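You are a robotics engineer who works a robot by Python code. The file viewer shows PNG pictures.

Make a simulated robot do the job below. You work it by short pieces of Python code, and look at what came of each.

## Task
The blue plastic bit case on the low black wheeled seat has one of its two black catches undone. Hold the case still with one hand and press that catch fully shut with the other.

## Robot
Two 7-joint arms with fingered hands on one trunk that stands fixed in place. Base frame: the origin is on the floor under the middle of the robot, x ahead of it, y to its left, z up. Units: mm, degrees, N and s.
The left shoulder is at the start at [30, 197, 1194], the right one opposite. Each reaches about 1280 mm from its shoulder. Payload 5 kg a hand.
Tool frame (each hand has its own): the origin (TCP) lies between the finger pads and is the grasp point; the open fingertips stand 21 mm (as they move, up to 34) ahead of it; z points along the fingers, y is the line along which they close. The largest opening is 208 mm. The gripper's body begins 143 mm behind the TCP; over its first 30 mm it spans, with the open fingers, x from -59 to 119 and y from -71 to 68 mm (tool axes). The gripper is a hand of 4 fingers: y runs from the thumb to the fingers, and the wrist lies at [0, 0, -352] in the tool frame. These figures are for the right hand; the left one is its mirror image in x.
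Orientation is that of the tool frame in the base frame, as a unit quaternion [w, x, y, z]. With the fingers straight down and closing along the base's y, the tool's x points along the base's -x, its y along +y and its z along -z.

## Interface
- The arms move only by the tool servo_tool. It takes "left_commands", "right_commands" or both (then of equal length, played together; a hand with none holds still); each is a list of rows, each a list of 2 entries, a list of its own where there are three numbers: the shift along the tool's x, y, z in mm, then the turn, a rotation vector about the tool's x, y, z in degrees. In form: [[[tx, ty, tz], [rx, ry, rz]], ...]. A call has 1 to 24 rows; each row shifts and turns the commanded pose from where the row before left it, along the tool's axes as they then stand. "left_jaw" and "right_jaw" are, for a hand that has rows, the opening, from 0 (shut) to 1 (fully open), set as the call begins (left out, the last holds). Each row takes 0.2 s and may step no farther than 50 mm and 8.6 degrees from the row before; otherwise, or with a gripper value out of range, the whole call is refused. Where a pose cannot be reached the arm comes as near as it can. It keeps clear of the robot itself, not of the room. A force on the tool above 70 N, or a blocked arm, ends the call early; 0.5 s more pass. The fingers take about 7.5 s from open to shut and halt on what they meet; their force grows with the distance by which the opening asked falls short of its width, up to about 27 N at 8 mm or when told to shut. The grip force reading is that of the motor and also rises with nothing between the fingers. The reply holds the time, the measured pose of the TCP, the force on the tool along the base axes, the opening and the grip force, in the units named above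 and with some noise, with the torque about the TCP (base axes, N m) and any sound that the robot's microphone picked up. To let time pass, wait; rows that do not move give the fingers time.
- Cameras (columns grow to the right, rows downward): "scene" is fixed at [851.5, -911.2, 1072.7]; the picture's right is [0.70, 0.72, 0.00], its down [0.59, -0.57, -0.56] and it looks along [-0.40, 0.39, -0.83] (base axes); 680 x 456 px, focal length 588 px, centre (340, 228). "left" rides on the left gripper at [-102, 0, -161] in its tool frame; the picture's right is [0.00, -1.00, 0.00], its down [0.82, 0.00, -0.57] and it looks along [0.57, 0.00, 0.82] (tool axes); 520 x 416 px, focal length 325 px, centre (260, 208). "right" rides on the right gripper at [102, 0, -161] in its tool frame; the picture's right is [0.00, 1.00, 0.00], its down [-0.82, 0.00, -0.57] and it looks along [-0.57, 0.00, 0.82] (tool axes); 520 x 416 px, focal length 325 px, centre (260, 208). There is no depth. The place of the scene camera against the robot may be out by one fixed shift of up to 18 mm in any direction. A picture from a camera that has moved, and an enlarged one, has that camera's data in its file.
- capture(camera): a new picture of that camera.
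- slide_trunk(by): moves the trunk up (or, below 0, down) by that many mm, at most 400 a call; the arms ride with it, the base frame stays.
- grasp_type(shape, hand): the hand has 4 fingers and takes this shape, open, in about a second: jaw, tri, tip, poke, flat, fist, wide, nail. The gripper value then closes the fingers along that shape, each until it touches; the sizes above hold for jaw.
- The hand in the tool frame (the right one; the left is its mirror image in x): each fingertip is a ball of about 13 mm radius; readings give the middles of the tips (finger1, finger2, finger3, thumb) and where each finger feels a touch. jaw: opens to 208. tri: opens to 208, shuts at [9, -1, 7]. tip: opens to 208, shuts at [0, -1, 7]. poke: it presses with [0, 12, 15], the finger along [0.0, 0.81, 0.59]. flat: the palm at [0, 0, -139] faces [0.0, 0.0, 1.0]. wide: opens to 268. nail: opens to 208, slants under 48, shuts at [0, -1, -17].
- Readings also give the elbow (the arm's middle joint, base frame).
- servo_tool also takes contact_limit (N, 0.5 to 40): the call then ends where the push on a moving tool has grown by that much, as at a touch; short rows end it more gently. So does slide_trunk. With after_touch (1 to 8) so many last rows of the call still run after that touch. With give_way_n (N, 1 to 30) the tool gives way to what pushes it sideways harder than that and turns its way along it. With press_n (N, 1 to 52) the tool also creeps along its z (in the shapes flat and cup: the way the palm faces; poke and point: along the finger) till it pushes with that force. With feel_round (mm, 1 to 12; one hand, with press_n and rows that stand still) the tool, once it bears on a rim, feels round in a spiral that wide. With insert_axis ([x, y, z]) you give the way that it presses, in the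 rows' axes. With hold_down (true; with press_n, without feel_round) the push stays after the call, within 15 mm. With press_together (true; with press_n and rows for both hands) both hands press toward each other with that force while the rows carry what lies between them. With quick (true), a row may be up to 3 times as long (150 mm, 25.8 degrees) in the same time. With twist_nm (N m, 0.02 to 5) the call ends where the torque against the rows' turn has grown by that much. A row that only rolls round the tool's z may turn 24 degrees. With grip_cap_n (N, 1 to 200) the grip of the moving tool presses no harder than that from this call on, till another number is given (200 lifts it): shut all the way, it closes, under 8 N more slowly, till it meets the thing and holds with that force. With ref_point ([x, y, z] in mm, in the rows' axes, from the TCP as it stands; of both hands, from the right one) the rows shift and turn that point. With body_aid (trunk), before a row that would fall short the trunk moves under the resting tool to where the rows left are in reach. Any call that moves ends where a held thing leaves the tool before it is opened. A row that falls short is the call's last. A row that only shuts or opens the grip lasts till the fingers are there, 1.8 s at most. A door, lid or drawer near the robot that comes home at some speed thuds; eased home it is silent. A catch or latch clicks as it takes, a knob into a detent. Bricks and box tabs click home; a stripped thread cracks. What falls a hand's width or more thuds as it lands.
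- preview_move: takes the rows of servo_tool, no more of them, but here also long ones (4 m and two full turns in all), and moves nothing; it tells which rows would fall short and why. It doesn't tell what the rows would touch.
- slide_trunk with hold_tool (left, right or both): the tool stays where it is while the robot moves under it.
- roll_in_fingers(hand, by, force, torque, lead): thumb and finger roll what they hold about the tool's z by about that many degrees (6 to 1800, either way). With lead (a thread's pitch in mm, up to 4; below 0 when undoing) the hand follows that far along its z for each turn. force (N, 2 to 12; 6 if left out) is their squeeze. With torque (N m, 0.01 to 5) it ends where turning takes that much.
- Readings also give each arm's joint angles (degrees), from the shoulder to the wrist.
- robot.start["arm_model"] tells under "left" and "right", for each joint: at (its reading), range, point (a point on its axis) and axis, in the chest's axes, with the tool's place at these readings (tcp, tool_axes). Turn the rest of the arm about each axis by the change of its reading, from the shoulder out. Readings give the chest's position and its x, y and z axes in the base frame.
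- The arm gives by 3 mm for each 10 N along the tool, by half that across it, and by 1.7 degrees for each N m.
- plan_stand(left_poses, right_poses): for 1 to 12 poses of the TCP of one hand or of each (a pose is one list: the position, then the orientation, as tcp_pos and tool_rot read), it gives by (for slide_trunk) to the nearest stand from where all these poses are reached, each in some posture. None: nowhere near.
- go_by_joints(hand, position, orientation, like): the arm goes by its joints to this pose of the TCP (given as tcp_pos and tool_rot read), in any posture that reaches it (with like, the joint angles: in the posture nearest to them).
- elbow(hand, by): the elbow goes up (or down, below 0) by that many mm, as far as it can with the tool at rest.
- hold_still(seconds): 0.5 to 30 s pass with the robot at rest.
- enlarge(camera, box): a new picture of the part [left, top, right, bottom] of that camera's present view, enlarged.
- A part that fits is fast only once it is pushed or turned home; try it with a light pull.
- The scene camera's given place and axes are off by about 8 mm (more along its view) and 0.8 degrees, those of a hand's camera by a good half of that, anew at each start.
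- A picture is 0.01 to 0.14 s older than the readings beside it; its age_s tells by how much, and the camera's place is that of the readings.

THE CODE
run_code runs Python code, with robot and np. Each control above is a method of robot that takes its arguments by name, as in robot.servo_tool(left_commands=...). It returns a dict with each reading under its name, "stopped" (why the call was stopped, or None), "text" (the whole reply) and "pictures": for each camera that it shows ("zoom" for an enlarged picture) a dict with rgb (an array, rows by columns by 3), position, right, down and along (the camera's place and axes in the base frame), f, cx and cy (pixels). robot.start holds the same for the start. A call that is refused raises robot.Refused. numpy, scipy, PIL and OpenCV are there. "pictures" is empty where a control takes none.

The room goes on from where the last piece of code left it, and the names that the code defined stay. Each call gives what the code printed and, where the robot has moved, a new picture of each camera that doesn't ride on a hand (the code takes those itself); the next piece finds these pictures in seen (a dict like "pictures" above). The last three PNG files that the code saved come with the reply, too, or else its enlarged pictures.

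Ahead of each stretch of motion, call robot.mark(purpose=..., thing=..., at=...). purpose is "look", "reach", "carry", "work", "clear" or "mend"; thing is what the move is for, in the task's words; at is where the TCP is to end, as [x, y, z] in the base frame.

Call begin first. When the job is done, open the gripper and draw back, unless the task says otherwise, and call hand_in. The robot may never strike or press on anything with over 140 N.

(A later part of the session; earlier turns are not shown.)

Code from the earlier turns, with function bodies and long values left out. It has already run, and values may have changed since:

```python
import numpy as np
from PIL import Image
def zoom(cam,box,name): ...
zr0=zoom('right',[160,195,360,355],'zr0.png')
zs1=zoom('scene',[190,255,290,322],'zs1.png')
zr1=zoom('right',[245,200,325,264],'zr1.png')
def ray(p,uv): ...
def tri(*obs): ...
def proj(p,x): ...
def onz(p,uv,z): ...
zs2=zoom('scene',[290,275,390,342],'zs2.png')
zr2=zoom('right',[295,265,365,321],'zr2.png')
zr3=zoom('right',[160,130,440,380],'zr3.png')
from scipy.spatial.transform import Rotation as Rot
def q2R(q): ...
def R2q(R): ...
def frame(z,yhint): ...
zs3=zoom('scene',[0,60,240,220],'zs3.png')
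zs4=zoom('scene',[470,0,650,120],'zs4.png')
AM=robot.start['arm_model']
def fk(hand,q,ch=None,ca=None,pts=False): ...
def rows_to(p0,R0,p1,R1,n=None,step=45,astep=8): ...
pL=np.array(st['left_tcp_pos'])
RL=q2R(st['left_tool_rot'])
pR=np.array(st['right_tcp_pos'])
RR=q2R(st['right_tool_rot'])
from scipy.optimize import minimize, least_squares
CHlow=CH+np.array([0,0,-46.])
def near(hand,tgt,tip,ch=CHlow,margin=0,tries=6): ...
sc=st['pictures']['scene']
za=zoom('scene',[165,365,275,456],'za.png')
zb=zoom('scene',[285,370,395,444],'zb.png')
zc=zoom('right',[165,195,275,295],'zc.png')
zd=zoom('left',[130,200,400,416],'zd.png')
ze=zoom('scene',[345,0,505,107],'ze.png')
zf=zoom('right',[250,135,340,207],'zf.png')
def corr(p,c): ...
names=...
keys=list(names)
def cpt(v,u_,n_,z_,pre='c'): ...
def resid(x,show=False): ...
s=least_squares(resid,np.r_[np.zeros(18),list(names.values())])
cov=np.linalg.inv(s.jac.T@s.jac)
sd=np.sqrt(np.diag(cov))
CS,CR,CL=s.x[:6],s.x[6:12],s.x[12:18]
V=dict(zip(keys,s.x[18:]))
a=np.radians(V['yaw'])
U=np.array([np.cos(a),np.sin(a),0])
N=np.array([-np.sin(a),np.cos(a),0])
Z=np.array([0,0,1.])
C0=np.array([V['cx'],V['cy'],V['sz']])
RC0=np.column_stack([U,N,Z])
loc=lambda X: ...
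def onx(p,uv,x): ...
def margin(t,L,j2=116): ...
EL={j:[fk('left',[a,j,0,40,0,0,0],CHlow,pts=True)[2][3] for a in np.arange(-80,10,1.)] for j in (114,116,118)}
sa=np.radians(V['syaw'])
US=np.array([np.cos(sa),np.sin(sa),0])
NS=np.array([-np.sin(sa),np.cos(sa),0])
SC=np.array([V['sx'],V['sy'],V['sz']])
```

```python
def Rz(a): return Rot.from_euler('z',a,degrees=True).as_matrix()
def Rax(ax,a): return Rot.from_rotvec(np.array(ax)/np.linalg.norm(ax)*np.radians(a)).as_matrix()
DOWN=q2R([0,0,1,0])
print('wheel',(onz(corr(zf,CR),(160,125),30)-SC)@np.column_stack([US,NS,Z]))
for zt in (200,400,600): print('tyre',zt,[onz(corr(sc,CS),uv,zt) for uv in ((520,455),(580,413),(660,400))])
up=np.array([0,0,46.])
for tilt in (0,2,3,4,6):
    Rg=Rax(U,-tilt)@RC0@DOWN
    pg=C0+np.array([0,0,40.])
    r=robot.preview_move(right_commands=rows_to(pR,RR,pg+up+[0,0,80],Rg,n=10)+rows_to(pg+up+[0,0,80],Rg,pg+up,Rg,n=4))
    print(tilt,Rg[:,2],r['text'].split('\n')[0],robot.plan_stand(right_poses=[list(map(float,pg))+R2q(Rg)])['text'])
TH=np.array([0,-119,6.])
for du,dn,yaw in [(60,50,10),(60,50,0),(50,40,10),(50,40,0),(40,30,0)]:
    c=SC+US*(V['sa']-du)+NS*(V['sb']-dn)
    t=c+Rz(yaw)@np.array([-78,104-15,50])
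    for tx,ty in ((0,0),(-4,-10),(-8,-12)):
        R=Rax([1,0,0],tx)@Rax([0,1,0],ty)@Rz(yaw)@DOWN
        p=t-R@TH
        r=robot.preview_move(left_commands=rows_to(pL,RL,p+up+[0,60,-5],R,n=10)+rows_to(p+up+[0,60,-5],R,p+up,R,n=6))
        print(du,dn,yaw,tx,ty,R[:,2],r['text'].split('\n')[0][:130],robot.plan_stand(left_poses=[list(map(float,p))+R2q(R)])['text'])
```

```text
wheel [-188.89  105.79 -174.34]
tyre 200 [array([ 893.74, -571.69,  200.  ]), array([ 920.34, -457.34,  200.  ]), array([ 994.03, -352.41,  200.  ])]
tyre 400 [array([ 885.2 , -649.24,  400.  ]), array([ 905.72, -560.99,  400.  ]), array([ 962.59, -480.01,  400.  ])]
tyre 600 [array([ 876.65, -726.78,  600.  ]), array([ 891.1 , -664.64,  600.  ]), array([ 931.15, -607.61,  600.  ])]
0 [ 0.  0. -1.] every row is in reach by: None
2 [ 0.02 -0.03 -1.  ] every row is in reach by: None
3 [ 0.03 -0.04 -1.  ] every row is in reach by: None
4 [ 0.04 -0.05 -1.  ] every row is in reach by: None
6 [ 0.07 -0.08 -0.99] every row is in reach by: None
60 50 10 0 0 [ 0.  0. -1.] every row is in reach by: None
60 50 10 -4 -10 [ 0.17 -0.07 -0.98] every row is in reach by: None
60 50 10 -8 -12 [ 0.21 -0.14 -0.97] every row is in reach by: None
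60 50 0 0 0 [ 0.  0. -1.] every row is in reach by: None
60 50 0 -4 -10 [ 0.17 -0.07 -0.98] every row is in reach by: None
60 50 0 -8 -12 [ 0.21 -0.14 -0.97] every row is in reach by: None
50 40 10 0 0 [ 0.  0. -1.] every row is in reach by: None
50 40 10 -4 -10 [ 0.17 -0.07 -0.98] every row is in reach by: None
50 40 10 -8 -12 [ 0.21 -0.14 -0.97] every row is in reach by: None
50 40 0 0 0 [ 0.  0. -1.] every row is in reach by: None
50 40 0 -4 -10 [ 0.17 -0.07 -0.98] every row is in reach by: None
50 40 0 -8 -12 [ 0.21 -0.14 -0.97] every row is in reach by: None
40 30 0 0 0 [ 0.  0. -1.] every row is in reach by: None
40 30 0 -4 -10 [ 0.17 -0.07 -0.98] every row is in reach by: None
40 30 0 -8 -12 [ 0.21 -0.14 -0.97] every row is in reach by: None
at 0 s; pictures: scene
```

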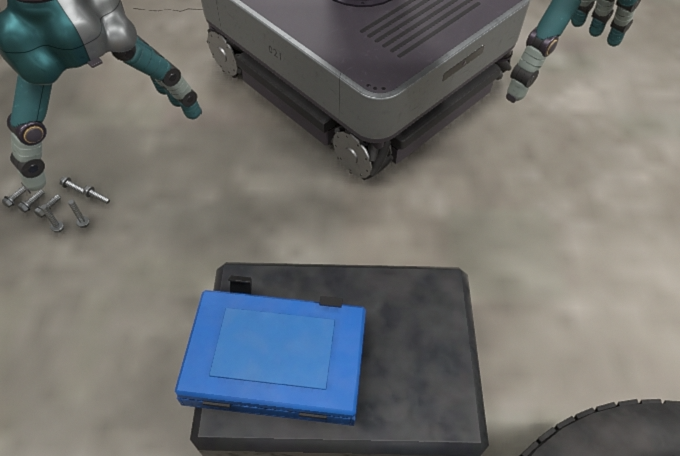

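```python
def ik(hand,p,R,ch=CHlow,q0=None,margin=0):
    rg=np.array(AM[hand]['range'])+np.array([margin,-margin]);q0=np.clip(np.array(AM[hand]['at'] if q0 is None else q0,float),rg[:,0]+.01,rg[:,1]-.01)
    def f(q):
        pp,RRr=fk(hand,q,ch);return np.r_[pp-p,3000*Rot.from_matrix(R.T@RRr).as_rotvec(),0.01*(q-q0)]
    s=least_squares(f,q0,bounds=(rg[:,0],rg[:,1]),max_nfev=150)
    return s.x,s.fun[:3]
def lowest(hand,p0,R0,p,R):
    rows=rows_to(p0,R0,p+[0,0,60],R,n=8)+rows_to(p+[0,0,60],R,p-[0,0,20],R,n=16)
    return robot.preview_move(**{hand+'_commands':rows})['text'].split('\n')[0][:330]
for tilt in (0,4):
    Rg=Rax(U,-tilt)@RC0@DOWN;pg=C0+np.array([0,0,40.])
    print(tilt,ik('right',pg,Rg),lowest('right',pR,RR,pg,Rg))
for du,dn,yaw in [(60,50,10),(50,40,0)]:
    c=SC+US*(V['sa']-du)+NS*(V['sb']-dn)
    t=c+Rz(yaw)@np.array([-78,104-15,50])
    for tx,ty in ((0,0),(0,-11),(-4,-10)):
        R=Rax([1,0,0],tx)@Rax([0,1,0],ty)@Rz(yaw)@DOWN
        p=t-R@TH
        print(du,dn,yaw,tx,ty,ik('left',p,R),lowest('left',pL,RL,p,R))
```

```text
0 (array([  48.25,  108.9 ,  -63.07,   10.82, -126.56,  -49.96,   -1.06]), array([-1.17,  1.21,  1.25])) right hand would fall short: row 12, 13, 14, 15, 16, 18, 20, 22, 24 (row 12: the arm is stretched; short by 6.0 mm and 0.0 degrees; no clear posture reaches the last pose from here; with body_aid the robot looks for a place from which the rows are in reach)
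4 (array([  39.66,  103.38,  -54.13,   32.7 , -122.94,  -37.44,  -14.12]), array([-0.,  0.,  0.])) right hand would fall short: row 18, 19, 20, 21, 22, 24 (row 18: the arm is stretched; short by 5.0 mm and 0.0 degrees; no clear posture reaches the last pose from here; with body_aid the robot looks for a place from which the rows are in reach)
60 50 10 0 0 (array([-16.17, 117.91,  19.44,  50.01, 107.31, -39.08,  -3.73]), array([-0.,  0.,  0.])) left hand would fall short: row 15, 16, 17, 18, 19, 20, 21, 22, 23, 24 (row 15: joint 2 at its end (1 is at the shoulder); short by 4.0 mm and 0.0 degrees; no clear posture reaches the last pose from here; with body_aid the robot looks for a place from which the rows are in reach)
60 50 10 0 -11 (array([-24.49, 115.47,   8.88,  59.82,  90.77, -30.48,  26.47]), array([0., 0., 0.])) left hand would fall short: row 17, 18, 19, 20, 21, 22, 23, 24 (row 17: joint 2 at its end (1 is at the shoulder); short by 6.0 mm and 0.0 degrees; no clear posture reaches the last pose from here; with body_aid the robot looks for a place from which the rows are in reach)
60 50 10 -4 -10 (array([-21.32, 115.12,   8.96,  61.4 ,  85.68, -26.34,  29.31]), array([0., 0., 0.])) left hand would fall short: row 18, 19, 20, 21, 22, 23, 24 (row 18: joint 2 at its end (1 is at the shoulder); short by 5.0 mm and 0.0 degrees; no clear posture reaches the last pose from here; with body_aid the robot looks for a place from which the rows are in reach)
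50 40 0 0 0 (array([-12.26, 117.3 ,  20.15,  48.48, 107.18, -39.97, -18.68]), array([-0.,  0.,  0.])) left hand would fall short: row 16, 17, 18, 19, 20, 21, 22, 23, 24 (row 16: joint 2 at its end (1 is at the shoulder); short by 5.0 mm and 0.0 degrees; no clear posture reaches the last pose from here; with body_aid the robot looks for a place from which the rows are in reach)
50 40 0 0 -11 (array([-20.85, 113.67,   7.85,  60.23,  91.18, -29.43,  12.72]), array([-0.,  0.,  0.])) left hand would fall short: row 19, 20, 21, 22, 23, 24 (row 19: joint 2 at its end (1 is at the shoulder); short by 4.0 mm and 0.0 degrees; no clear posture reaches the last pose from here; with body_aid the robot looks for a place from which the rows are in reach)
50 40 0 -4 -10 (array([-18.18, 113.35,   7.42,  61.41,  87.84, -24.77,  14.53]), array([0., 0., 0.])) left hand would fall short: row 20, 21, 22, 23, 24 (row 20: joint 2 at its end (1 is at the shoulder); short by 5.0 mm and 0.0 degrees; no clear posture reaches the last pose from here; with body_aid the robot looks for a place from which the rows are in reach)
at 0 s; pictures: scene
```

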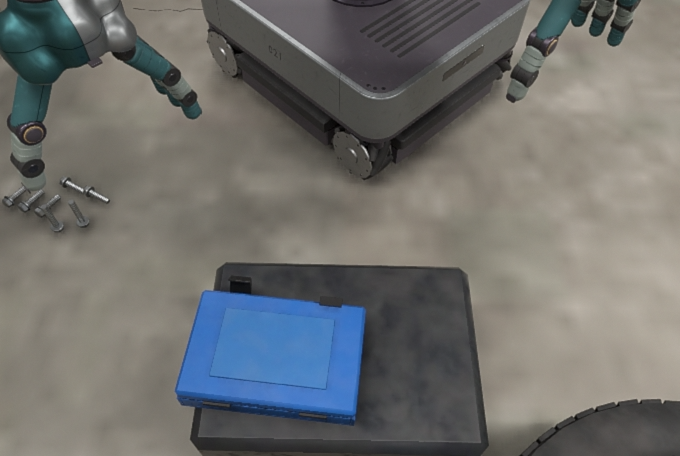

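```python
robot.mark(purpose="reach",thing="blue bit case",at=[547,-732,244])
st=robot.slide_trunk(by=-46)
print(st['text'])
def pose(r,h): return np.array(r[h+'_tcp_pos']),q2R(r[h+'_tool_rot'])
pL,RL=pose(st,'left');pR,RR=pose(st,'right')
for tilt in (2,3,4,5):
    Rg=Rax(U,-tilt)@RC0@DOWN;pg=C0+np.array([0,0,40.])
    print(tilt,lowest('right',pR,RR,pg,Rg)[:150])
for du,dn,yaw in [(60,50,10),(60,50,0),(50,40,10),(50,40,0)]:
    c=SC+US*(V['sa']-du)+NS*(V['sb']-dn)
    t=c+Rz(yaw)@np.array([-78,104-15,50])
    for tx,ty in ((0,-11),(-4,-10)):
        R=Rax([1,0,0],tx)@Rax([0,1,0],ty)@Rz(yaw)@DOWN
        p=t-R@TH
        print(du,dn,yaw,tx,ty,lowest('left',pL,RL,p,R)[:150])
```

```text
time: 1.2
left_tcp_pos: [546.6, -82.4, 386.9]
left_tool_rot: [-0.001, 0.0, 1.0, 0.001]
left_wrist_force: [0.4, 0.0, -0.3]
left_ft_torque: [0.01, -0.04, 0.02]
left_width: 207.7
left_gripper_force: 0.1
left_shape: jaw
left_fingertips: [[-37.1, 116.8, 8.2], [0.6, 116.6, 8.4], [36.6, 116.7, 7.4], [0.2, -119.6, 6.5]]
left_joint angles: [-6.7, 89.5, 7.2, 90.2, 95.5, -27.2, 1.2]
left_elbow: [507.5, 126.1, 1135.3]
right_tcp_pos: [208.8, -732.0, 408.8]
right_tool_rot: [0.0, 0.0, 1.0, 0.001]
right_wrist_force: [1.6, -1.0, -0.5]
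right_ft_torque: [-0.03, 0.05, 0.01]
right_width: 207.9
right_gripper_force: 0.1
right_shape: jaw
right_fingertips: [[36.2, 116.2, 9.0], [0.5, 116.1, 7.8], [-37.1, 115.8, 9.1], [-0.2, -119.5, 6.5]]
right_joint angles: [51.8, 64.9, -31.3, 96.0, -99.5, -19.0, -48.5]
right_elbow: [290.5, -596.5, 1181.9]
trunk travel left (down, up): [0.0, 490.0]
chest position: [3.1, -3.7, 1147.2]
chest axes: [[1.0, 0.0, -0.0032], [0.0, 1.0, 0.0028], [0.0032, -0.0028, 1.0]]
2 every row is in reach
3 every row is in reach
4 every row is in reach
5 every row is in reach
60 50 10 0 -11 every row is in reach
60 50 10 -4 -10 every row is in reach
60 50 0 0 -11 every row is in reach
60 50 0 -4 -10 every row is in reach
50 40 10 0 -11 every row is in reach
50 40 10 -4 -10 every row is in reach
50 40 0 0 -11 every row is in reach
50 40 0 -4 -10 every row is in reach
at 1 s; pictures: scene
```

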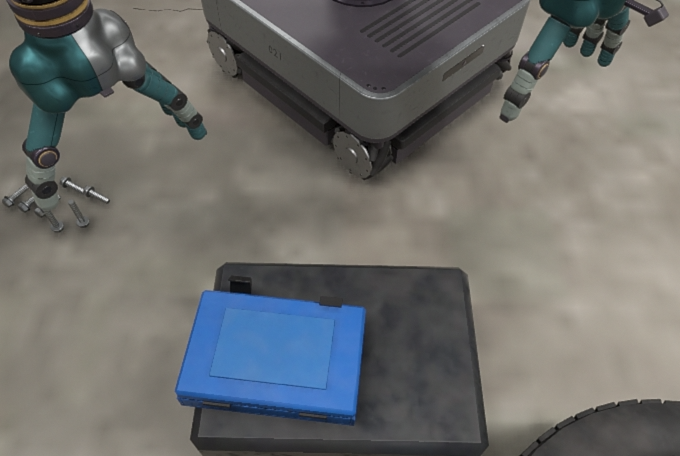

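```python
def lowest2(hand,p0,R0,p,R,top=20):
    rows=rows_to(p0,R0,p+[0,0,top],R,n=8)+rows_to(p+[0,0,top],R,p+[0,0,top-80],R,n=16)
    t=robot.preview_move(**{hand+'_commands':rows})['text'].split('\n')[0]
    import re
    m=re.search(r'\(row (\d+): ([^;]*); short by ([\d.]+)',t)
    return t[:200] if not m else (top-5*(int(m.group(1))-8),m.group(2),m.group(3))
for tilt in (0,2,4):
    Rg=Rax(U,-tilt)@RC0@DOWN;pg=C0+np.array([0,0,40.])
    print(tilt,lowest2('right',pR,RR,pg,Rg))
for du,dn,yaw in [(130,85,39.5),(130,85,20),(90,60,20),(60,50,10)]:
    c=SC+US*(V['sa']-du)+NS*(V['sb']-dn)
    t=c+Rz(yaw)@np.array([-78,104-15,50])
    q,e,d=near('left',t-[0,0,80],TH,tries=1);R=fk('left',q,CHlow)[1]
    print(du,dn,yaw,round(margin(t,377,118)),R[:,2],lowest2('left',pL,RL,t-R@TH,R,40))
F1=np.array([-37,117,8.])
for l in ([118,73,68],[75,83,72],[40,72,68]):
    t=C0+RC0@np.array(l)
    q,e,d=near('left',t,TH,tries=1);R=fk('left',q,CHlow)[1]
    print(l,t,d,lowest2('left',pL,RL,t-R@TH,R,80))
```

```text
0 (-5, 'the arm is stretched', '5.0')
2 (-25, 'the arm is stretched', '3.0')
4 (-35, 'the arm is stretched', '4.0')
130 85 39.5 -27 [ 0.23 -0.15 -0.96] (25, 'joint 2 at its end (1 is at the shoulder)', '5.0')
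130 85 20 -12 [ 0.23 -0.13 -0.96] (5, 'joint 2 at its end (1 is at the shoulder)', '5.0')
90 60 20 7 [ 0.19 -0.11 -0.97] (-15, 'joint 2 at its end (1 is at the shoulder)', '5.0')
60 50 10 22 [ 0.26 -0.11 -0.96] (-30, 'joint 2 at its end (1 is at the shoulder)', '4.0')
[118, 73, 68] [ 591.58 -600.63  272.34] 70.5044297819684 (80, 'joint 2 at its end (1 is at the shoulder)', '7.0')
[75, 83, 72] [ 552.03 -620.23  276.34] 67.26249131090596 (75, 'joint 2 at its end (1 is at the shoulder)', '6.0')
[40, 72, 68] [ 532.   -650.97  272.34] 82.16327383786972 (80, 'joint 2 at its end (1 is at the shoulder)', '28.0')
at 1 s; pictures: scene
```

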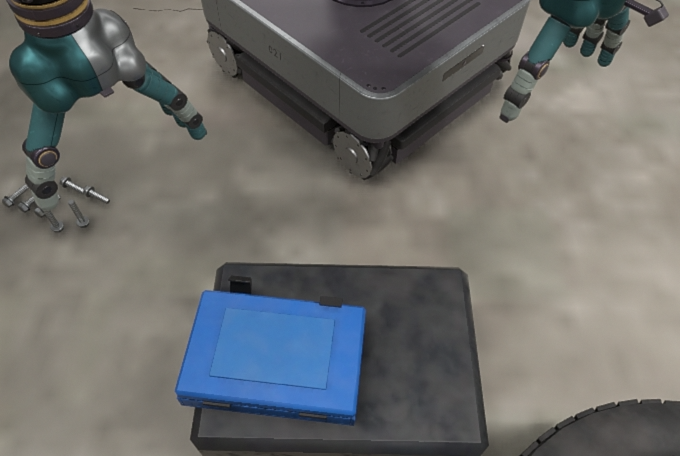

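```python
from scipy.spatial.transform import Slerp
cmd={'left':(pL.copy(),RL.copy()),'right':(pR.copy(),RR.copy())}
def rows_from(p,R,poses):
    rows=[]
    for p1,R1 in poses:
        rows.append([list(map(float,R.T@(p1-p))),list(map(float,np.degrees(Rot.from_matrix(R.T@R1).as_rotvec())))]);p,R=p1,R1
    return rows
def ease(n):
    t=np.arange(1,n+1)/n;return 0.35*t+0.65*(3*t**2-2*t**3)
def curve(p0,R0,ctrl,R1,n,rspan=(0,1)):
    P=[np.array(p0,float)]+[np.array(c,float) for c in ctrl]
    def bez(t):
        Q=P
        while len(Q)>1: Q=[(1-t)*a+t*b for a,b in zip(Q,Q[1:])]
        return Q[0]
    ts=np.linspace(0,1,400);pts=np.array([bez(t) for t in ts]);L=np.r_[0,np.cumsum(np.linalg.norm(np.diff(pts,axis=0),axis=1))]
    sl=Slerp([0,1],Rot.from_matrix([R0,R1]))
    return [(bez(np.interp(s*L[-1],L,ts)),sl(float(np.clip((s-rspan[0])/(rspan[1]-rspan[0]),0,1))).as_matrix()) for s in ease(n)]
def go(hand,poses,**kw):
    global st
    rows=rows_from(*cmd[hand],poses)
    st=robot.servo_tool(**{hand+'_commands':rows},**kw)
    cmd[hand]=poses[-1] if not st['stopped'] else pose(st,hand)
    return st
def brief(r,h):
    for l in r['text'].split('\n'):
        if not l.startswith(('left' if h=='right' else 'right' if h=='left' else '#','chest axes')): print(l)
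def cap(c,name):
    p=robot.capture(camera=c)['pictures'][c];Image.fromarray(p['rgb']).save(name);return p
Rg=Rax(U,-3)@RC0@DOWN;pg=C0+np.array([0,0,41.])
pre=pg+[0,0,70]
poses=curve(*cmd['right'],[pre+[-60,0,60],pre],Rg,11)
print(robot.preview_move(right_commands=rows_from(*cmd['right'],poses))['text'])
robot.mark(purpose="reach",thing="blue bit case",at=list(map(float,pg)))
brief(go('right',poses,right_jaw=0.95),'right')
r1=cap('right','r1.png')
```

```text
every row is in reach
right fingertips at the last pose, as now bent (base frame): [[444.0, -667.0, 302.0], [473.0, -643.0, 302.0], [501.0, -619.0, 302.0], [622.0, -824.0, 318.0]]
time: 3.8
right_tcp_pos: [545.6, -732.1, 314.3]
right_tool_rot: [0.002, -0.337, 0.941, -0.023]
right_wrist_force: [0.8, -0.8, -1.1]
right_ft_torque: [-0.03, -0.07, 0.02]
right_width: 197.4
right_gripper_force: 0.0
right_shape: jaw
right_fingertips: [[36.2, 110.7, 8.5], [0.1, 110.8, 8.8], [-36.8, 110.6, 8.3], [-0.7, -113.7, 6.1]]
right_joint angles: [32.7, 92.3, -49.1, 51.5, -122.4, -35.3, -22.9]
right_elbow: [416.0, -448.1, 1001.1]
right joints allow a turn about the tool's z of: [200.0, -160.0]
trunk travel left (down, up): [0.0, 490.0]
chest position: [5.4, -3.1, 1145.7]
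at 4 s; pictures: scene, r1.png
```

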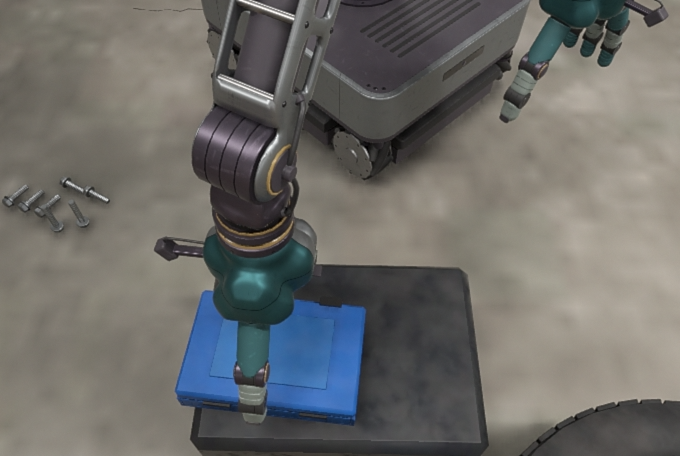

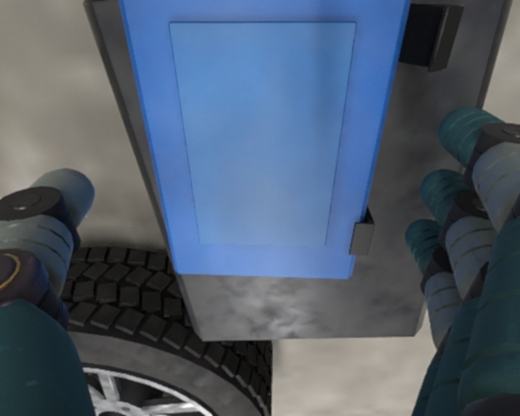

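```python
def cw(l,C=None,R=None): return (C0 if C is None else C)+(RC0 if R is None else R)@np.array(l,float)
hz=V['pz']-V['sz']
obs1=[((-1,1),(355,23)),((1,1),(326,246)),((1,-1),(199,244)),((-1,-1),(170,22))]
for (i,j),uv in obs1: print(uv,proj(r1,cw([i*V['pa'],j*V['pb'],hz])))
pRn,RRn=pose(st,'right')
def handcorr(c,R): # correction given in base axes at the start pose, carried with the tool
    M=R@DOWN.T;return np.r_[M@c[:3],M@c[3:]]
def resid2(x):
    out=list(resid(x[:-6]));v=dict(zip(keys,x[18:-6]))
    p=corr(r1,handcorr(x[6:12],RRn)+x[-6:])
    for (i,j),uv in obs1: out.extend((proj(p,cpt(v,i*v['pa'],j*v['pb'],v['pz']))-uv)/0.8)
    out.extend(x[-6:]/np.array([.7,.7,.7,.15,.15,.15]));return np.array(out)
s2=least_squares(resid2,np.r_[s.x,np.zeros(6)]);V2=dict(zip(keys,s2.x[18:-6]));sd=np.sqrt(np.diag(np.linalg.inv(s2.jac.T@s2.jac)))
print(s2.cost,s2.x[:12],s2.x[-6:])
for k,e in list(zip(keys,sd[18:]))[:17]: print(k,round(V[k],1),round(V2[k],1),round(e,1))
```

```text
(355, 23) [356.57  23.57]
(326, 246) [324.4  246.14]
(199, 244) [200.54 242.69]
(170, 22) [170.25  23.25]
124.23646130048898 [  7.05  -3.42 -37.91   0.87  -0.16  -0.09   6.85  -1.15 -25.06  -0.12
   0.58   0.05] [-0.08 -1.04 -1.44 -0.27  0.2  -0.13]
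cx 546.9 550.6 1.5
cy -732.0 -734.7 1.2
yaw 39.5 39.4 0.2
pa 84.1 83.3 0.4
pb 54.1 53.8 0.3
pz 261.6 234.2 2.2
la 124.3 122.8 0.5
lb 79.5 78.6 0.4
lz 259.4 231.4 2.1
ba 129.1 127.6 0.6
bb 84.3 82.7 0.6
sx 598.6 600.9 1.6
sy -641.5 -644.5 1.3
syaw 44.9 44.8 0.2
sa 205.0 202.7 1.0
sb 144.1 142.6 0.6
sz 204.3 175.4 2.2
at 4 s; pictures: none, as the robot has not moved
```

```python
pL,RL=pose(robot.start,'left');pR,RR=pose(robot.start,'right')
s2=least_squares(resid2,np.r_[s.x,np.zeros(6)]);V2=dict(zip(keys,s2.x[18:-6]));sd=np.sqrt(np.diag(np.linalg.inv(s2.jac.T@s2.jac)))
print(s2.cost,s2.x[:12],s2.x[-6:])
for k,e in list(zip(keys,sd[18:]))[:17]: print(k,round(V[k],1),round(V2[k],1),round(e,1))
print(cmd['right'][0],pRn)
```

```text
12.313806741951876 [ 4.03 -1.01  2.61  0.72 -0.38 -0.05  1.31  0.75 -0.09 -0.02  0.31  0.05] [ 0.14 -0.   -0.03 -0.02  0.05 -0.08]
cx 546.9 546.4 1.5
cy -732.0 -732.1 1.2
yaw 39.5 39.4 0.2
pa 84.1 84.0 0.4
pb 54.1 54.1 0.3
pz 261.6 261.5 2.2
la 124.3 124.1 0.5
lb 79.5 79.4 0.4
lz 259.4 259.4 2.2
ba 129.1 129.0 0.6
bb 84.3 84.3 0.6
sx 598.6 598.2 1.6
sy -641.5 -641.7 1.3
syaw 44.9 44.8 0.2
sa 205.0 204.8 1.0
sb 144.1 144.0 0.6
sz 204.3 204.4 2.2
[ 546.87 -731.98  315.34] [ 545.6 -732.1  314.3]
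at 4 s; pictures: none, as the robot has not moved
```

```python
pg=C0+np.array([0.5,0,38.5])
go('right',curve(*cmd['right'],[pg],Rg,6),right_jaw=0.91)
print(st['right_tcp_pos'],st['right_wrist_force'],st['right_width'],st['stopped'])
if not st['stopped'] and np.linalg.norm(st['right_wrist_force'])<6:
    brief(go('right',[cmd['right']]*2,right_jaw=0.0),'right')
r2=cap('right','r2.png')
```

```text
[547.4, -731.7, 245.3] [-0.3, 0.5, 0.7] 187.5 None
time: 8.0
right_tcp_pos: [547.0, -732.2, 245.3]
right_tool_rot: [0.006, -0.337, 0.941, -0.025]
right_wrist_force: [-1.1, 0.9, 0.7]
right_mean force: [-0.35, 0.06, 0.0]
right_ft_torque: [-0.06, -0.07, 0.01]
right_width: 166.2
right_gripper_force: 27.4
right_shape: jaw
right_fingertips: [[37.5, 96.2, 9.5], [0.0, 95.3, 9.4], [-37.2, 95.9, 9.6], [-0.6, -97.6, 5.9]]
right_touch: [[37.2, 86.6, 9.1], [0.1, 86.0, 9.3], [-36.7, 86.5, 8.9], [0.0, -85.1, 3.4]]
right_joint angles: [39.1, 102.5, -53.6, 34.0, -123.8, -38.0, -14.0]
right_elbow: [365.3, -452.4, 920.7]
right joints allow a turn about the tool's z of: [190.0, -170.0]
trunk travel left (down, up): [0.0, 490.0]
chest position: [5.2, -3.1, 1145.7]
at 8 s; pictures: scene, r2.png
```

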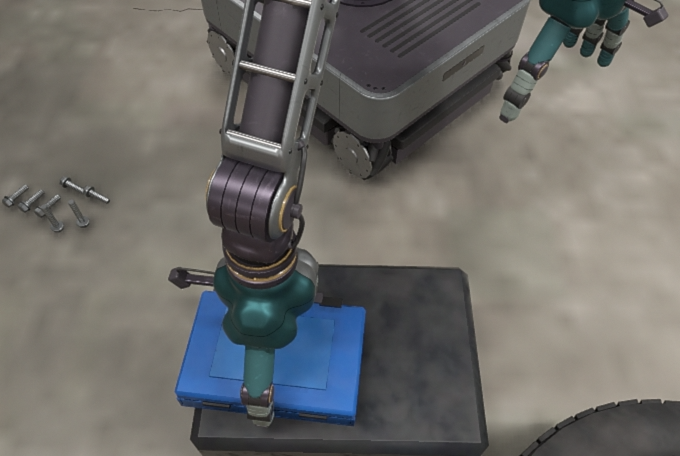

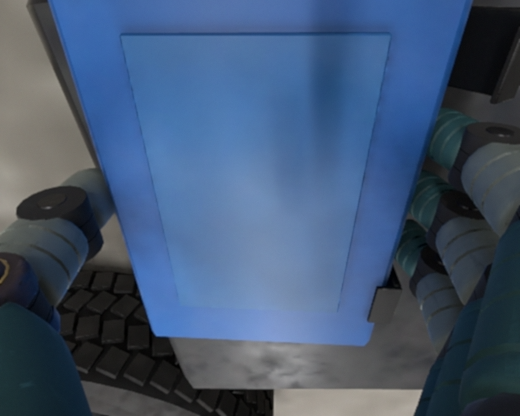

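```python
V=V2
g_meas=pose(st,'right');g_cmd=(cmd['right'][0].copy(),cmd['right'][1].copy())
C1=SC+US*(V['sa']-70)+NS*(V['sb']-55);YAW1=11.
D=Rz(YAW1-39.5);RC1=D@RC0
p1=C1+D@(g_cmd[0]-C0);R1=D@g_cmd[1]
robot.mark(purpose="carry",thing="blue bit case",at=list(map(float,p1)))
go('right',curve(*cmd['right'],[g_cmd[0]+[0,0,15]],g_cmd[1],3))
brief(st,'right')
r3=cap('right','r3.png')
ok=(not st['stopped']) and st['right_gripper_force']>20 and abs(st['right_width']-166)<3 and abs(st['right_wrist_force'][2])<20
print('ok',ok)
if ok:
    poses=curve(*cmd['right'],[p1+[0,0,15]],R1,11)
    pv=robot.preview_move(right_commands=rows_from(*cmd['right'],poses))['text'];print(pv)
    if pv.startswith('every'):
        brief(go('right',poses),'right')
        r4=cap('right','r4.png')
        if not st['stopped']:
            brief(go('right',curve(*cmd['right'],[p1+[0,0,g_meas[0][2]-g_cmd[0][2]]],R1,4)),'right')
            r5=cap('right','r5.png')
```

```text
time: 9.2
right_tcp_pos: [544.7, -731.6, 260.4]
right_tool_rot: [0.006, -0.337, 0.941, -0.025]
right_wrist_force: [0.5, 0.0, -7.9]
right_ft_torque: [0.02, 0.02, 0.0]
right_width: 165.9
right_gripper_force: 27.3
right_shape: jaw
right_fingertips: [[37.5, 96.2, 9.5], [0.0, 95.3, 9.4], [-37.2, 95.9, 9.6], [-0.6, -97.6, 5.9]]
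right_touch: [[37.4, 85.7, 9.1], [0.5, 86.4, 9.6], [-36.9, 85.9, 8.8], [0.5, -84.9, 2.0]]
right_joint angles: [37.0, 99.7, -51.9, 39.8, -122.6, -36.7, -17.5]
right_elbow: [383.0, -450.6, 940.9]
right joints allow a turn about the tool's z of: [190.0, -170.0]
trunk travel left (down, up): [0.0, 490.0]
chest position: [5.7, -3.6, 1145.6]
ok True
every row is in reach
right fingertips at the last pose, as now bent (base frame): [[577.0, -397.0, 245.0], [613.0, -390.0, 245.0], [649.0, -383.0, 245.0], [649.0, -579.0, 259.0]]
time: 12.0
right_tcp_pos: [630.5, -483.2, 260.8]
right_tool_rot: [0.001, -0.098, 0.995, -0.024]
right_wrist_force: [0.4, 0.0, -7.2]
right_ft_torque: [0.0, 0.0, -0.02]
right_width: 165.9
right_gripper_force: 26.8
right_shape: jaw
right_fingertips: [[37.5, 96.2, 9.5], [0.0, 95.3, 9.4], [-37.2, 95.9, 9.6], [-0.6, -97.6, 5.9]]
right_touch: [[37.0, 86.1, 8.8], [-0.2, 85.7, 8.6], [-37.3, 86.1, 9.0], [-0.6, -85.0, 1.4]]
right_joint angles: [11.3, 101.9, -50.2, 59.7, -114.2, -28.5, 17.9]
right_elbow: [476.6, -269.8, 988.4]
right joints allow a turn about the tool's z of: [150.0, -220.0]
trunk travel left (down, up): [0.0, 490.0]
chest position: [6.6, -1.0, 1146.1]
time: 13.9
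right_tcp_pos: [630.8, -484.0, 246.0]
right_tool_rot: [0.002, -0.095, 0.995, -0.026]
right_wrist_force: [-0.3, 0.5, -7.5]
right_ft_torque: [0.02, -0.04, 0.01]
right_width: 165.9
right_gripper_force: 26.9
right_shape: jaw
right_fingertips: [[37.5, 96.2, 9.5], [0.0, 95.3, 9.4], [-37.2, 95.9, 9.6], [-0.6, -97.6, 5.9]]
right_touch: [[37.4, 86.5, 9.5], [-0.2, 86.0, 8.2], [-36.7, 86.3, 8.8], [0.0, -84.7, 1.9]]
right_joint angles: [12.1, 103.7, -50.8, 57.4, -114.1, -28.3, 19.5]
right_elbow: [470.8, -270.2, 973.6]
right joints allow a turn about the tool's z of: [150.0, -220.0]
trunk travel left (down, up): [0.0, 490.0]
chest position: [6.6, -0.9, 1146.1]
at 14 s; pictures: scene, r3.png, r4.png, r5.png
```

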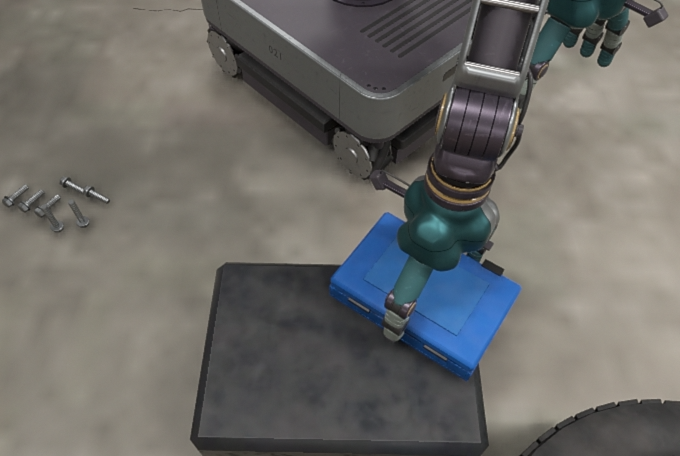

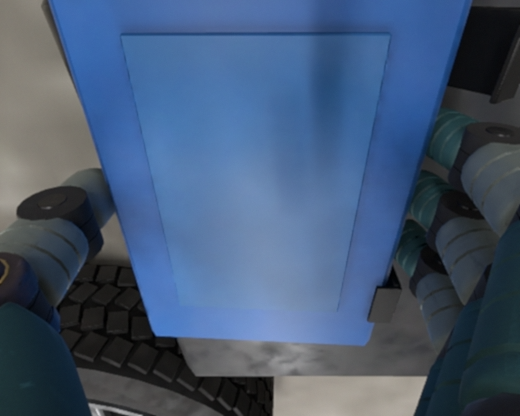

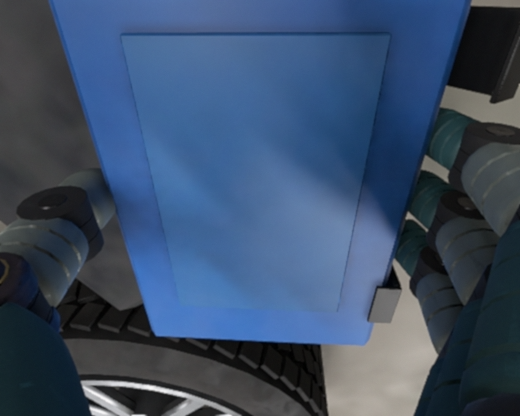

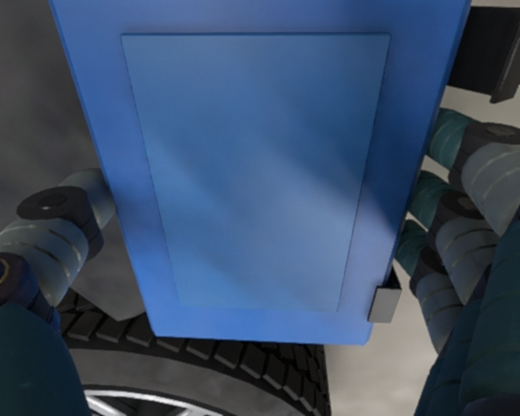

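```python
p,R=cmd['right']
go('right',curve(p,R,[p+[0,0,-4]],R,2))
print(st['right_tcp_pos'],st['right_wrist_force'],st['right_ft_torque'])
def case_pose(r):
    p,R=pose(r,'right');M=R@g_meas[1].T
    return p+M@(C0+[-0.5,0,0]-g_meas[0]),M@RC0
Cn,Rn=case_pose(st);print(Cn,Rot.from_matrix(Rn).as_euler('zyx',degrees=True))
RLp=Rax([1,0,0],-5)@Rax([0,1,0],-11)@Rz(YAW1)@DOWN
def Lpose(l): return (cw(l,Cn,Rn)-RLp@TH,RLp)
pre=Lpose([-77,146,46])[0]
poses=curve(*cmd['left'],[pre+Rn@np.array([0,45,20]),pre],RLp,8)
test=poses+[Lpose(l) for l in ([-77,129,46],[-77,116,50],[-77,104,52],[-77,92,52])]
pv=robot.preview_move(left_commands=rows_from(*cmd['left'],test))['text'];print(pv)
if pv.startswith('every'):
    robot.mark(purpose="reach",thing="undone black catch",at=list(map(float,pre)))
    brief(go('left',poses),'both')
    l1=cap('left','l1.png');r6=cap('right','r6.png')
```

```text
[629.9, -484.7, 245.7] [-1.2, 0.8, 0.2] [-0.01, 0.06, -0.02]
[ 629.65 -484.29  204.74] [10.96 -0.28 -0.12]
every row is in reach
left fingertips at the last pose, as now bent (base frame): [[527.0, -171.0, 233.0], [492.0, -179.0, 226.0], [456.0, -187.0, 220.0], [536.0, -410.0, 258.0]]
time: 16.5
left_tcp_pos: [500.9, -240.2, 240.9]
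left_tool_rot: [0.091, -0.101, 0.99, -0.049]
left_wrist_force: [0.0, 0.0, -0.7]
left_ft_torque: [0.0, 0.02, 0.04]
left_width: 207.7
left_gripper_force: 0.1
left_shape: jaw
left_fingertips: [[-37.1, 116.8, 8.2], [0.6, 116.6, 8.4], [36.6, 116.7, 7.4], [0.2, -119.6, 6.5]]
left_joint angles: [-16.6, 113.0, 8.8, 70.7, 65.9, -27.9, 47.2]
left_elbow: [434.3, -1.2, 981.2]
right_tcp_pos: [630.2, -484.8, 245.7]
right_tool_rot: [0.002, -0.095, 0.995, -0.027]
right_wrist_force: [-2.4, 0.1, 1.7]
right_ft_torque: [-0.01, 0.11, -0.02]
right_width: 165.7
right_gripper_force: 27.1
right_shape: jaw
right_fingertips: [[37.5, 96.2, 9.5], [0.0, 95.3, 9.4], [-37.2, 95.9, 9.6], [-0.6, -97.6, 5.9]]
right_touch: [[36.7, 85.6, 9.1], [-0.1, 86.0, 8.9], [-37.2, 85.7, 8.7], [-0.6, -85.2, 2.6]]
right_joint angles: [12.1, 104.1, -51.2, 56.8, -114.3, -28.6, 20.2]
right_elbow: [469.1, -269.6, 971.8]
left joints allow a turn about the tool's z of: [80.0, -140.0]
trunk travel left (down, up): [0.0, 490.0]
chest position: [4.4, -2.7, 1146.6]
at 16 s; pictures: scene, l1.png, r6.png
```

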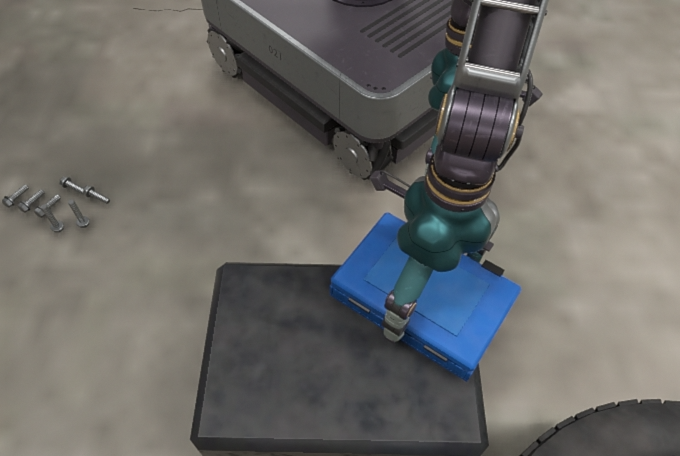

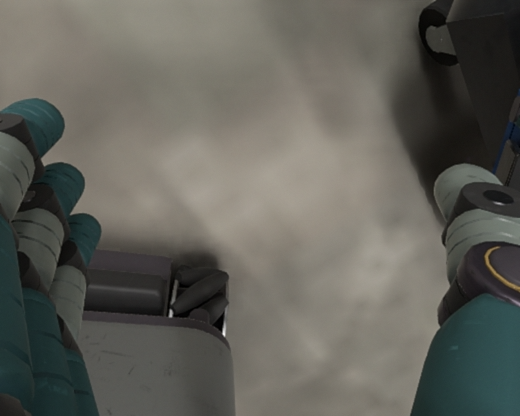

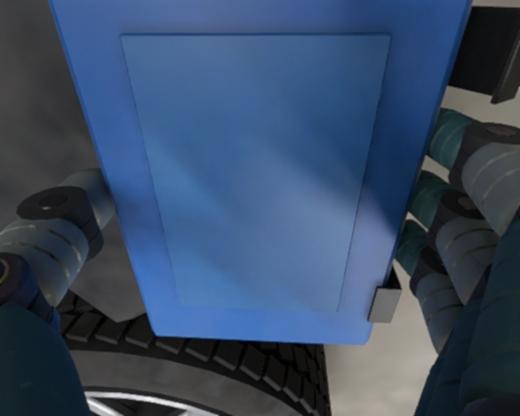

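```python
def thumb_loc(r):
    C,R=case_pose(r);p,Rl=pose(r,'left')
    return R.T@(p+Rl@np.array(r['left_fingertips'][3])-C)
print(thumb_loc(st))
path=[(141,46),(136,46),(131,46),(127,47),(123,48.5),(119,50),(115,51),(112,51.5),(109,52),(107,52),(105,52),(103,52),(101,52),(99,52)]
poses=[Lpose([-77,n,z]) for n,z in path]
robot.mark(purpose="work",thing="undone black catch",at=list(map(float,poses[-1][0])))
brief(go('left',poses,contact_limit=16),'both')
print(st['stopped'],thumb_loc(st))
l2=cap('left','l2.png');r7=cap('right','r7.png');zr7=zoom('right',[370,0,520,120],'zr7.png')
```

```text
[-78.9  144.61  44.34]
time: 19.8
left_tcp_pos: [512.5, -282.6, 245.9]
left_tool_rot: [0.091, -0.099, 0.989, -0.053]
left_wrist_force: [-1.9, 8.6, 1.6]
left_ft_torque: [-0.27, -0.09, -0.07]
left_width: 207.3
left_gripper_force: 0.0
left_shape: jaw
left_fingertips: [[-37.1, 116.8, 8.2], [0.6, 116.6, 8.4], [36.6, 116.7, 7.4], [0.8, -115.9, 6.4]]
left_touch: [-, -, -, [-0.3, -132.5, 9.7]]
left_joint angles: [-19.3, 114.7, 11.2, 65.1, 73.9, -28.3, 39.4]
left_elbow: [422.3, -22.9, 974.2]
right_tcp_pos: [631.5, -486.2, 246.1]
right_tool_rot: [0.002, -0.1, 0.995, -0.027]
right_wrist_force: [2.1, -6.9, -0.4]
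right_ft_torque: [0.12, 0.14, 0.48]
right_width: 165.1
right_gripper_force: 26.7
right_shape: jaw
right_fingertips: [[35.7, 95.5, 8.8], [0.0, 94.8, 9.1], [-37.0, 94.9, 9.7], [-0.1, -96.9, 6.0]]
right_touch: [[37.6, 85.2, 9.1], [0.1, 85.2, 8.5], [-37.6, 84.5, 8.7], [0.0, -85.8, 1.0]]
right_joint angles: [12.4, 104.1, -51.3, 56.4, -114.5, -28.8, 19.6]
right_elbow: [471.1, -269.9, 971.0]
left joints allow a turn about the tool's z of: [210.0, -140.0]
trunk travel left (down, up): [0.0, 490.0]
chest position: [4.5, -2.9, 1146.6]
heard: click
None [-76.64 106.88  49.26]
zr7.png {'position': array([ 529.4, -497.7,  407.3]), 'right': array([-0.2 ,  0.98, -0.05]), 'down': array([0.8 , 0.19, 0.57]), 'along': array([ 0.57,  0.07, -0.82]), 'f': 1125.4, 'cx': -381.3, 'cy': 721.1, 'age_s': 0.038, 'rgb': (416, 520, 3)}
at 20 s; pictures: scene, l2.png, r7.png, zr7.png
```

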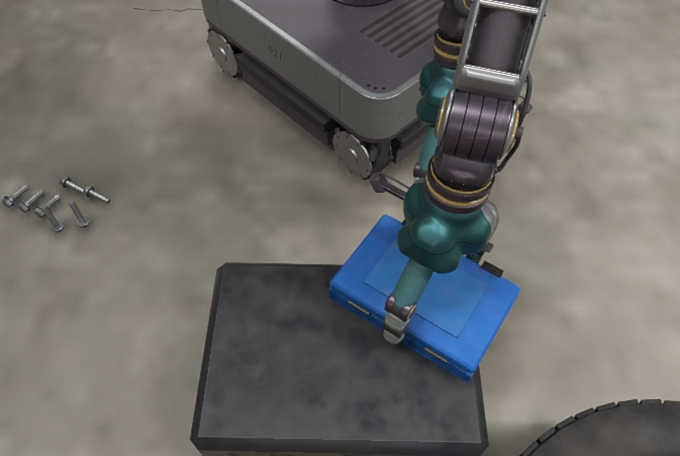

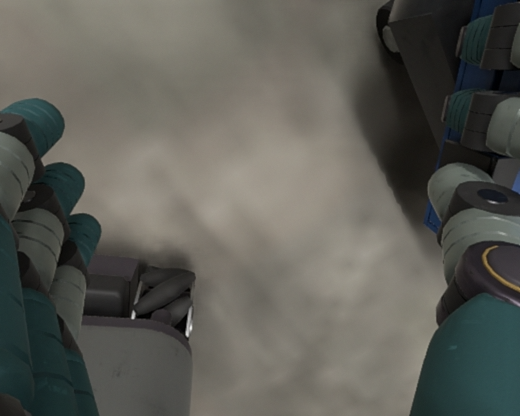

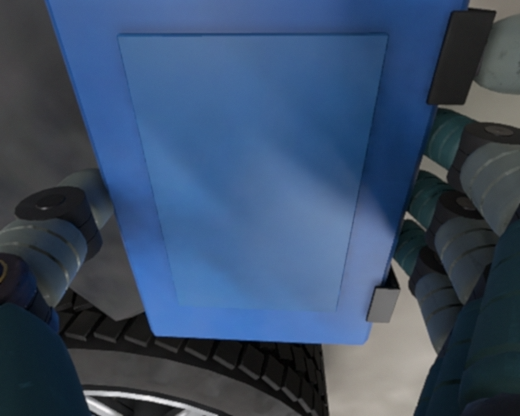

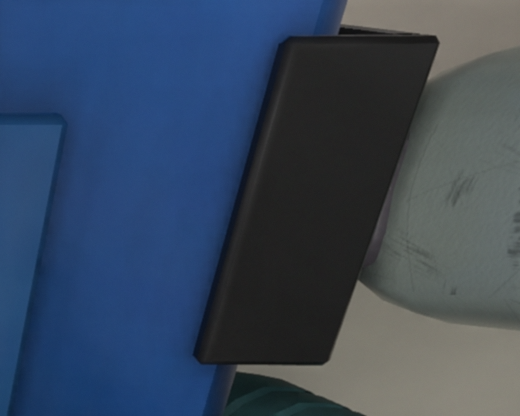

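```python
zr8=zoom('right',[320,270,420,350],'zr8.png')
zr9=zoom('right',[100,0,200,80],'zr9.png')
zr10=zoom('right',[140,270,240,350],'zr10.png')
```

```text
zr8.png {'position': array([ 529.4, -497.7,  407.3]), 'right': array([-0.2 ,  0.98, -0.05]), 'down': array([0.8 , 0.19, 0.57]), 'along': array([ 0.57,  0.07, -0.82]), 'f': 1688.1, 'cx': -312.0, 'cy': -322.4, 'age_s': 0.038, 'rgb': (416, 520, 3)}
zr9.png {'position': array([ 529.4, -497.7,  407.3]), 'right': array([-0.2 ,  0.98, -0.05]), 'down': array([0.8 , 0.19, 0.57]), 'along': array([ 0.57,  0.07, -0.82]), 'f': 1688.1, 'cx': 832.0, 'cy': 1081.6, 'age_s': 0.038, 'rgb': (416, 520, 3)}
zr10.png {'position': array([ 529.4, -497.7,  407.3]), 'right': array([-0.2 ,  0.98, -0.05]), 'down': array([0.8 , 0.19, 0.57]), 'along': array([ 0.57,  0.07, -0.82]), 'f': 1688.1, 'cx': 624.0, 'cy': -322.4, 'age_s': 0.038, 'rgb': (416, 520, 3)}
at 20 s; pictures: zr8.png, zr9.png, zr10.png
```

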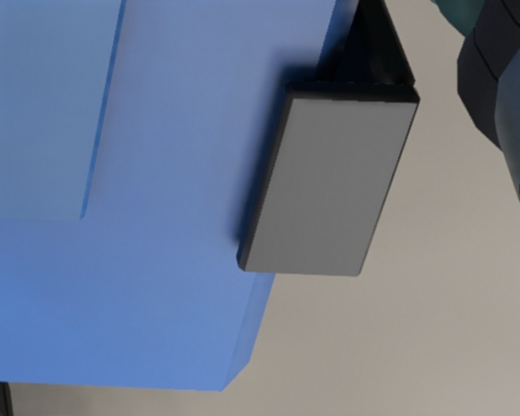

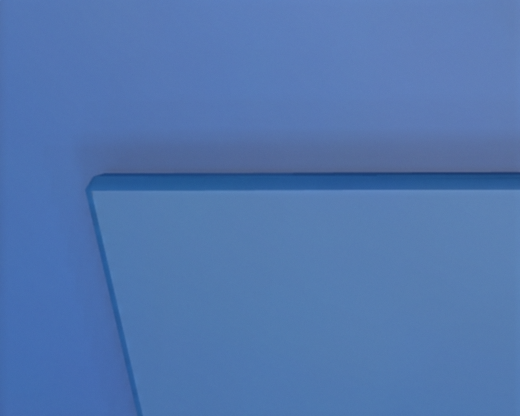

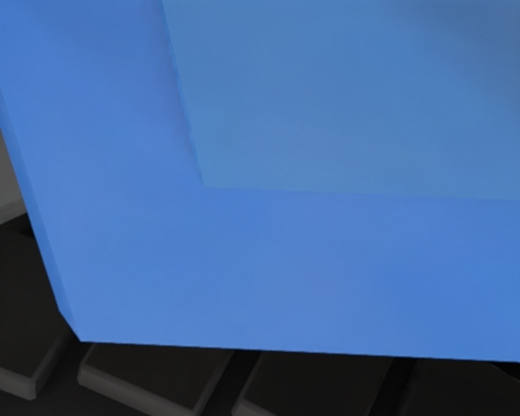

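```python
Cn2,Rn2=case_pose(st)
ob=[(zr7,(-1,1),(62,125)),(zr8,(1,1),(81,218)),(zr9,(-1,-1),(91,191)),(zr10,(1,-1),(205,185))]
def f(x):
    R=Rn2@Rot.from_rotvec(np.radians(x[3:])).as_matrix();C=Cn2+Rn2@x[:3]
    return np.concatenate([proj(p,cw([i*V['pa'],j*V['pb'],hz],C,R))-uv for p,(i,j),uv in ob])
sx=least_squares(f,np.zeros(6));print(sx.x,sx.fun)
Rk=Rn2@Rot.from_rotvec(np.radians(sx.x[3:])).as_matrix();Ck=Cn2+Rn2@sx.x[:3]
def onl(p,uv,h):
    o,d=ray(p,uv);o=Rk.T@(o-Ck);d=Rk.T@d;return o+d*(h-o[2])/d[2]
for n,p,uv in [('pressed outer',zr7,(439,42)),('pressed outer',zr7,(331,358)),('pressed inner',zr7,(279,43)),('pressed inner',zr7,(194,355)),
   ('other outer',zr8,(420,99)),('other outer',zr8,(361,273)),('other inner',zr8,(286,91)),('other inner',zr8,(237,259))]:
    print(n,onl(p,uv,58 if 'outer' in n else 56.5))
```

```text
[-0.49 -2.14  0.08  0.45  0.14  0.38] [ 0.29 -0.66 -1.36  0.23  0.03  0.15  0.99  0.3 ]
pressed outer [-91.79  91.54  58.  ]
pressed outer [-58.4   91.74  58.  ]
pressed inner [-91.7   75.66  56.5 ]
pressed inner [-58.21  75.86  56.5 ]
other outer [58.1 91.7 58. ]
other outer [92.02 91.9  58.  ]
other inner [59.2  76.27 56.5 ]
other inner [92.16 76.02 56.5 ]
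at 20 s; pictures: none, as the robot has not moved
```

```python
p,R=cmd['left']
end=p+Rn@np.array([0,130,100.])
poses=curve(p,R,[p+Rn@np.array([0,70,0.]),end],R,7)
print(robot.preview_move(left_commands=rows_from(p,R,poses))['text'])
robot.mark(purpose="clear",thing="black catch",at=list(map(float,end)))
brief(go('left',poses),'both')
r8=cap('right','r8.png');zr11=zoom('right',[370,0,520,120],'zr11.png');zr12=zoom('right',[320,270,420,350],'zr12.png')
```

```text
every row is in reach
left fingertips at the last pose, as now bent (base frame): [[501.0, -36.0, 332.0], [465.0, -44.0, 325.0], [429.0, -52.0, 319.0], [509.0, -272.0, 355.0]]
time: 22.4
left_tcp_pos: [485.3, -157.0, 346.5]
left_tool_rot: [0.092, -0.1, 0.989, -0.051]
left_wrist_force: [0.5, 0.7, 0.6]
left_ft_torque: [-0.01, 0.02, 0.0]
left_width: 208.0
left_gripper_force: 0.0
left_shape: jaw
left_fingertips: [[-37.1, 116.8, 8.2], [0.6, 116.6, 8.4], [36.6, 116.7, 7.4], [0.0, -120.3, 5.2]]
left_joint angles: [-9.8, 97.4, 9.5, 96.7, 49.5, -34.6, 61.2]
left_elbow: [491.1, 80.8, 1080.8]
right_tcp_pos: [630.6, -484.5, 245.1]
right_tool_rot: [0.002, -0.096, 0.995, -0.026]
right_wrist_force: [0.9, -1.5, 0.3]
right_ft_torque: [0.04, 0.06, 0.13]
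right_width: 165.0
right_gripper_force: 26.7
right_shape: jaw
right_fingertips: [[35.7, 95.5, 8.8], [0.0, 94.8, 9.1], [-37.0, 94.9, 9.7], [-0.1, -96.9, 6.0]]
right_touch: [[36.9, 85.3, 9.3], [0.1, 84.9, 9.0], [-36.6, 84.7, 8.8], [-0.4, -87.0, 0.9]]
right_joint angles: [12.3, 104.1, -51.1, 56.6, -114.3, -28.7, 19.9]
right_elbow: [473.7, -272.2, 969.7]
left joints allow a turn about the tool's z of: [150.0, -150.0]
trunk travel left (down, up): [0.0, 490.0]
chest position: [4.6, -2.4, 1146.6]
zr11.png {'position': array([ 530.1, -493.9,  405.4]), 'right': array([-0.19,  0.98, -0.05]), 'down': array([0.8 , 0.18, 0.57]), 'along': array([ 0.57,  0.07, -0.82]), 'f': 1125.4, 'cx': -381.3, 'cy': 721.1, 'age_s': 0.031, 'rgb': (416, 520, 3)}
zr12.png {'position': array([ 530.1, -493.9,  405.4]), 'right': array([-0.19,  0.98, -0.05]), 'down': array([0.8 , 0.18, 0.57]), 'along': array([ 0.57,  0.07, -0.82]), 'f': 1688.1, 'cx': -312.0, 'cy': -322.4, 'age_s': 0.031, 'rgb': (416, 520, 3)}
at 22 s; pictures: scene, r8.png, zr11.png, zr12.png
```

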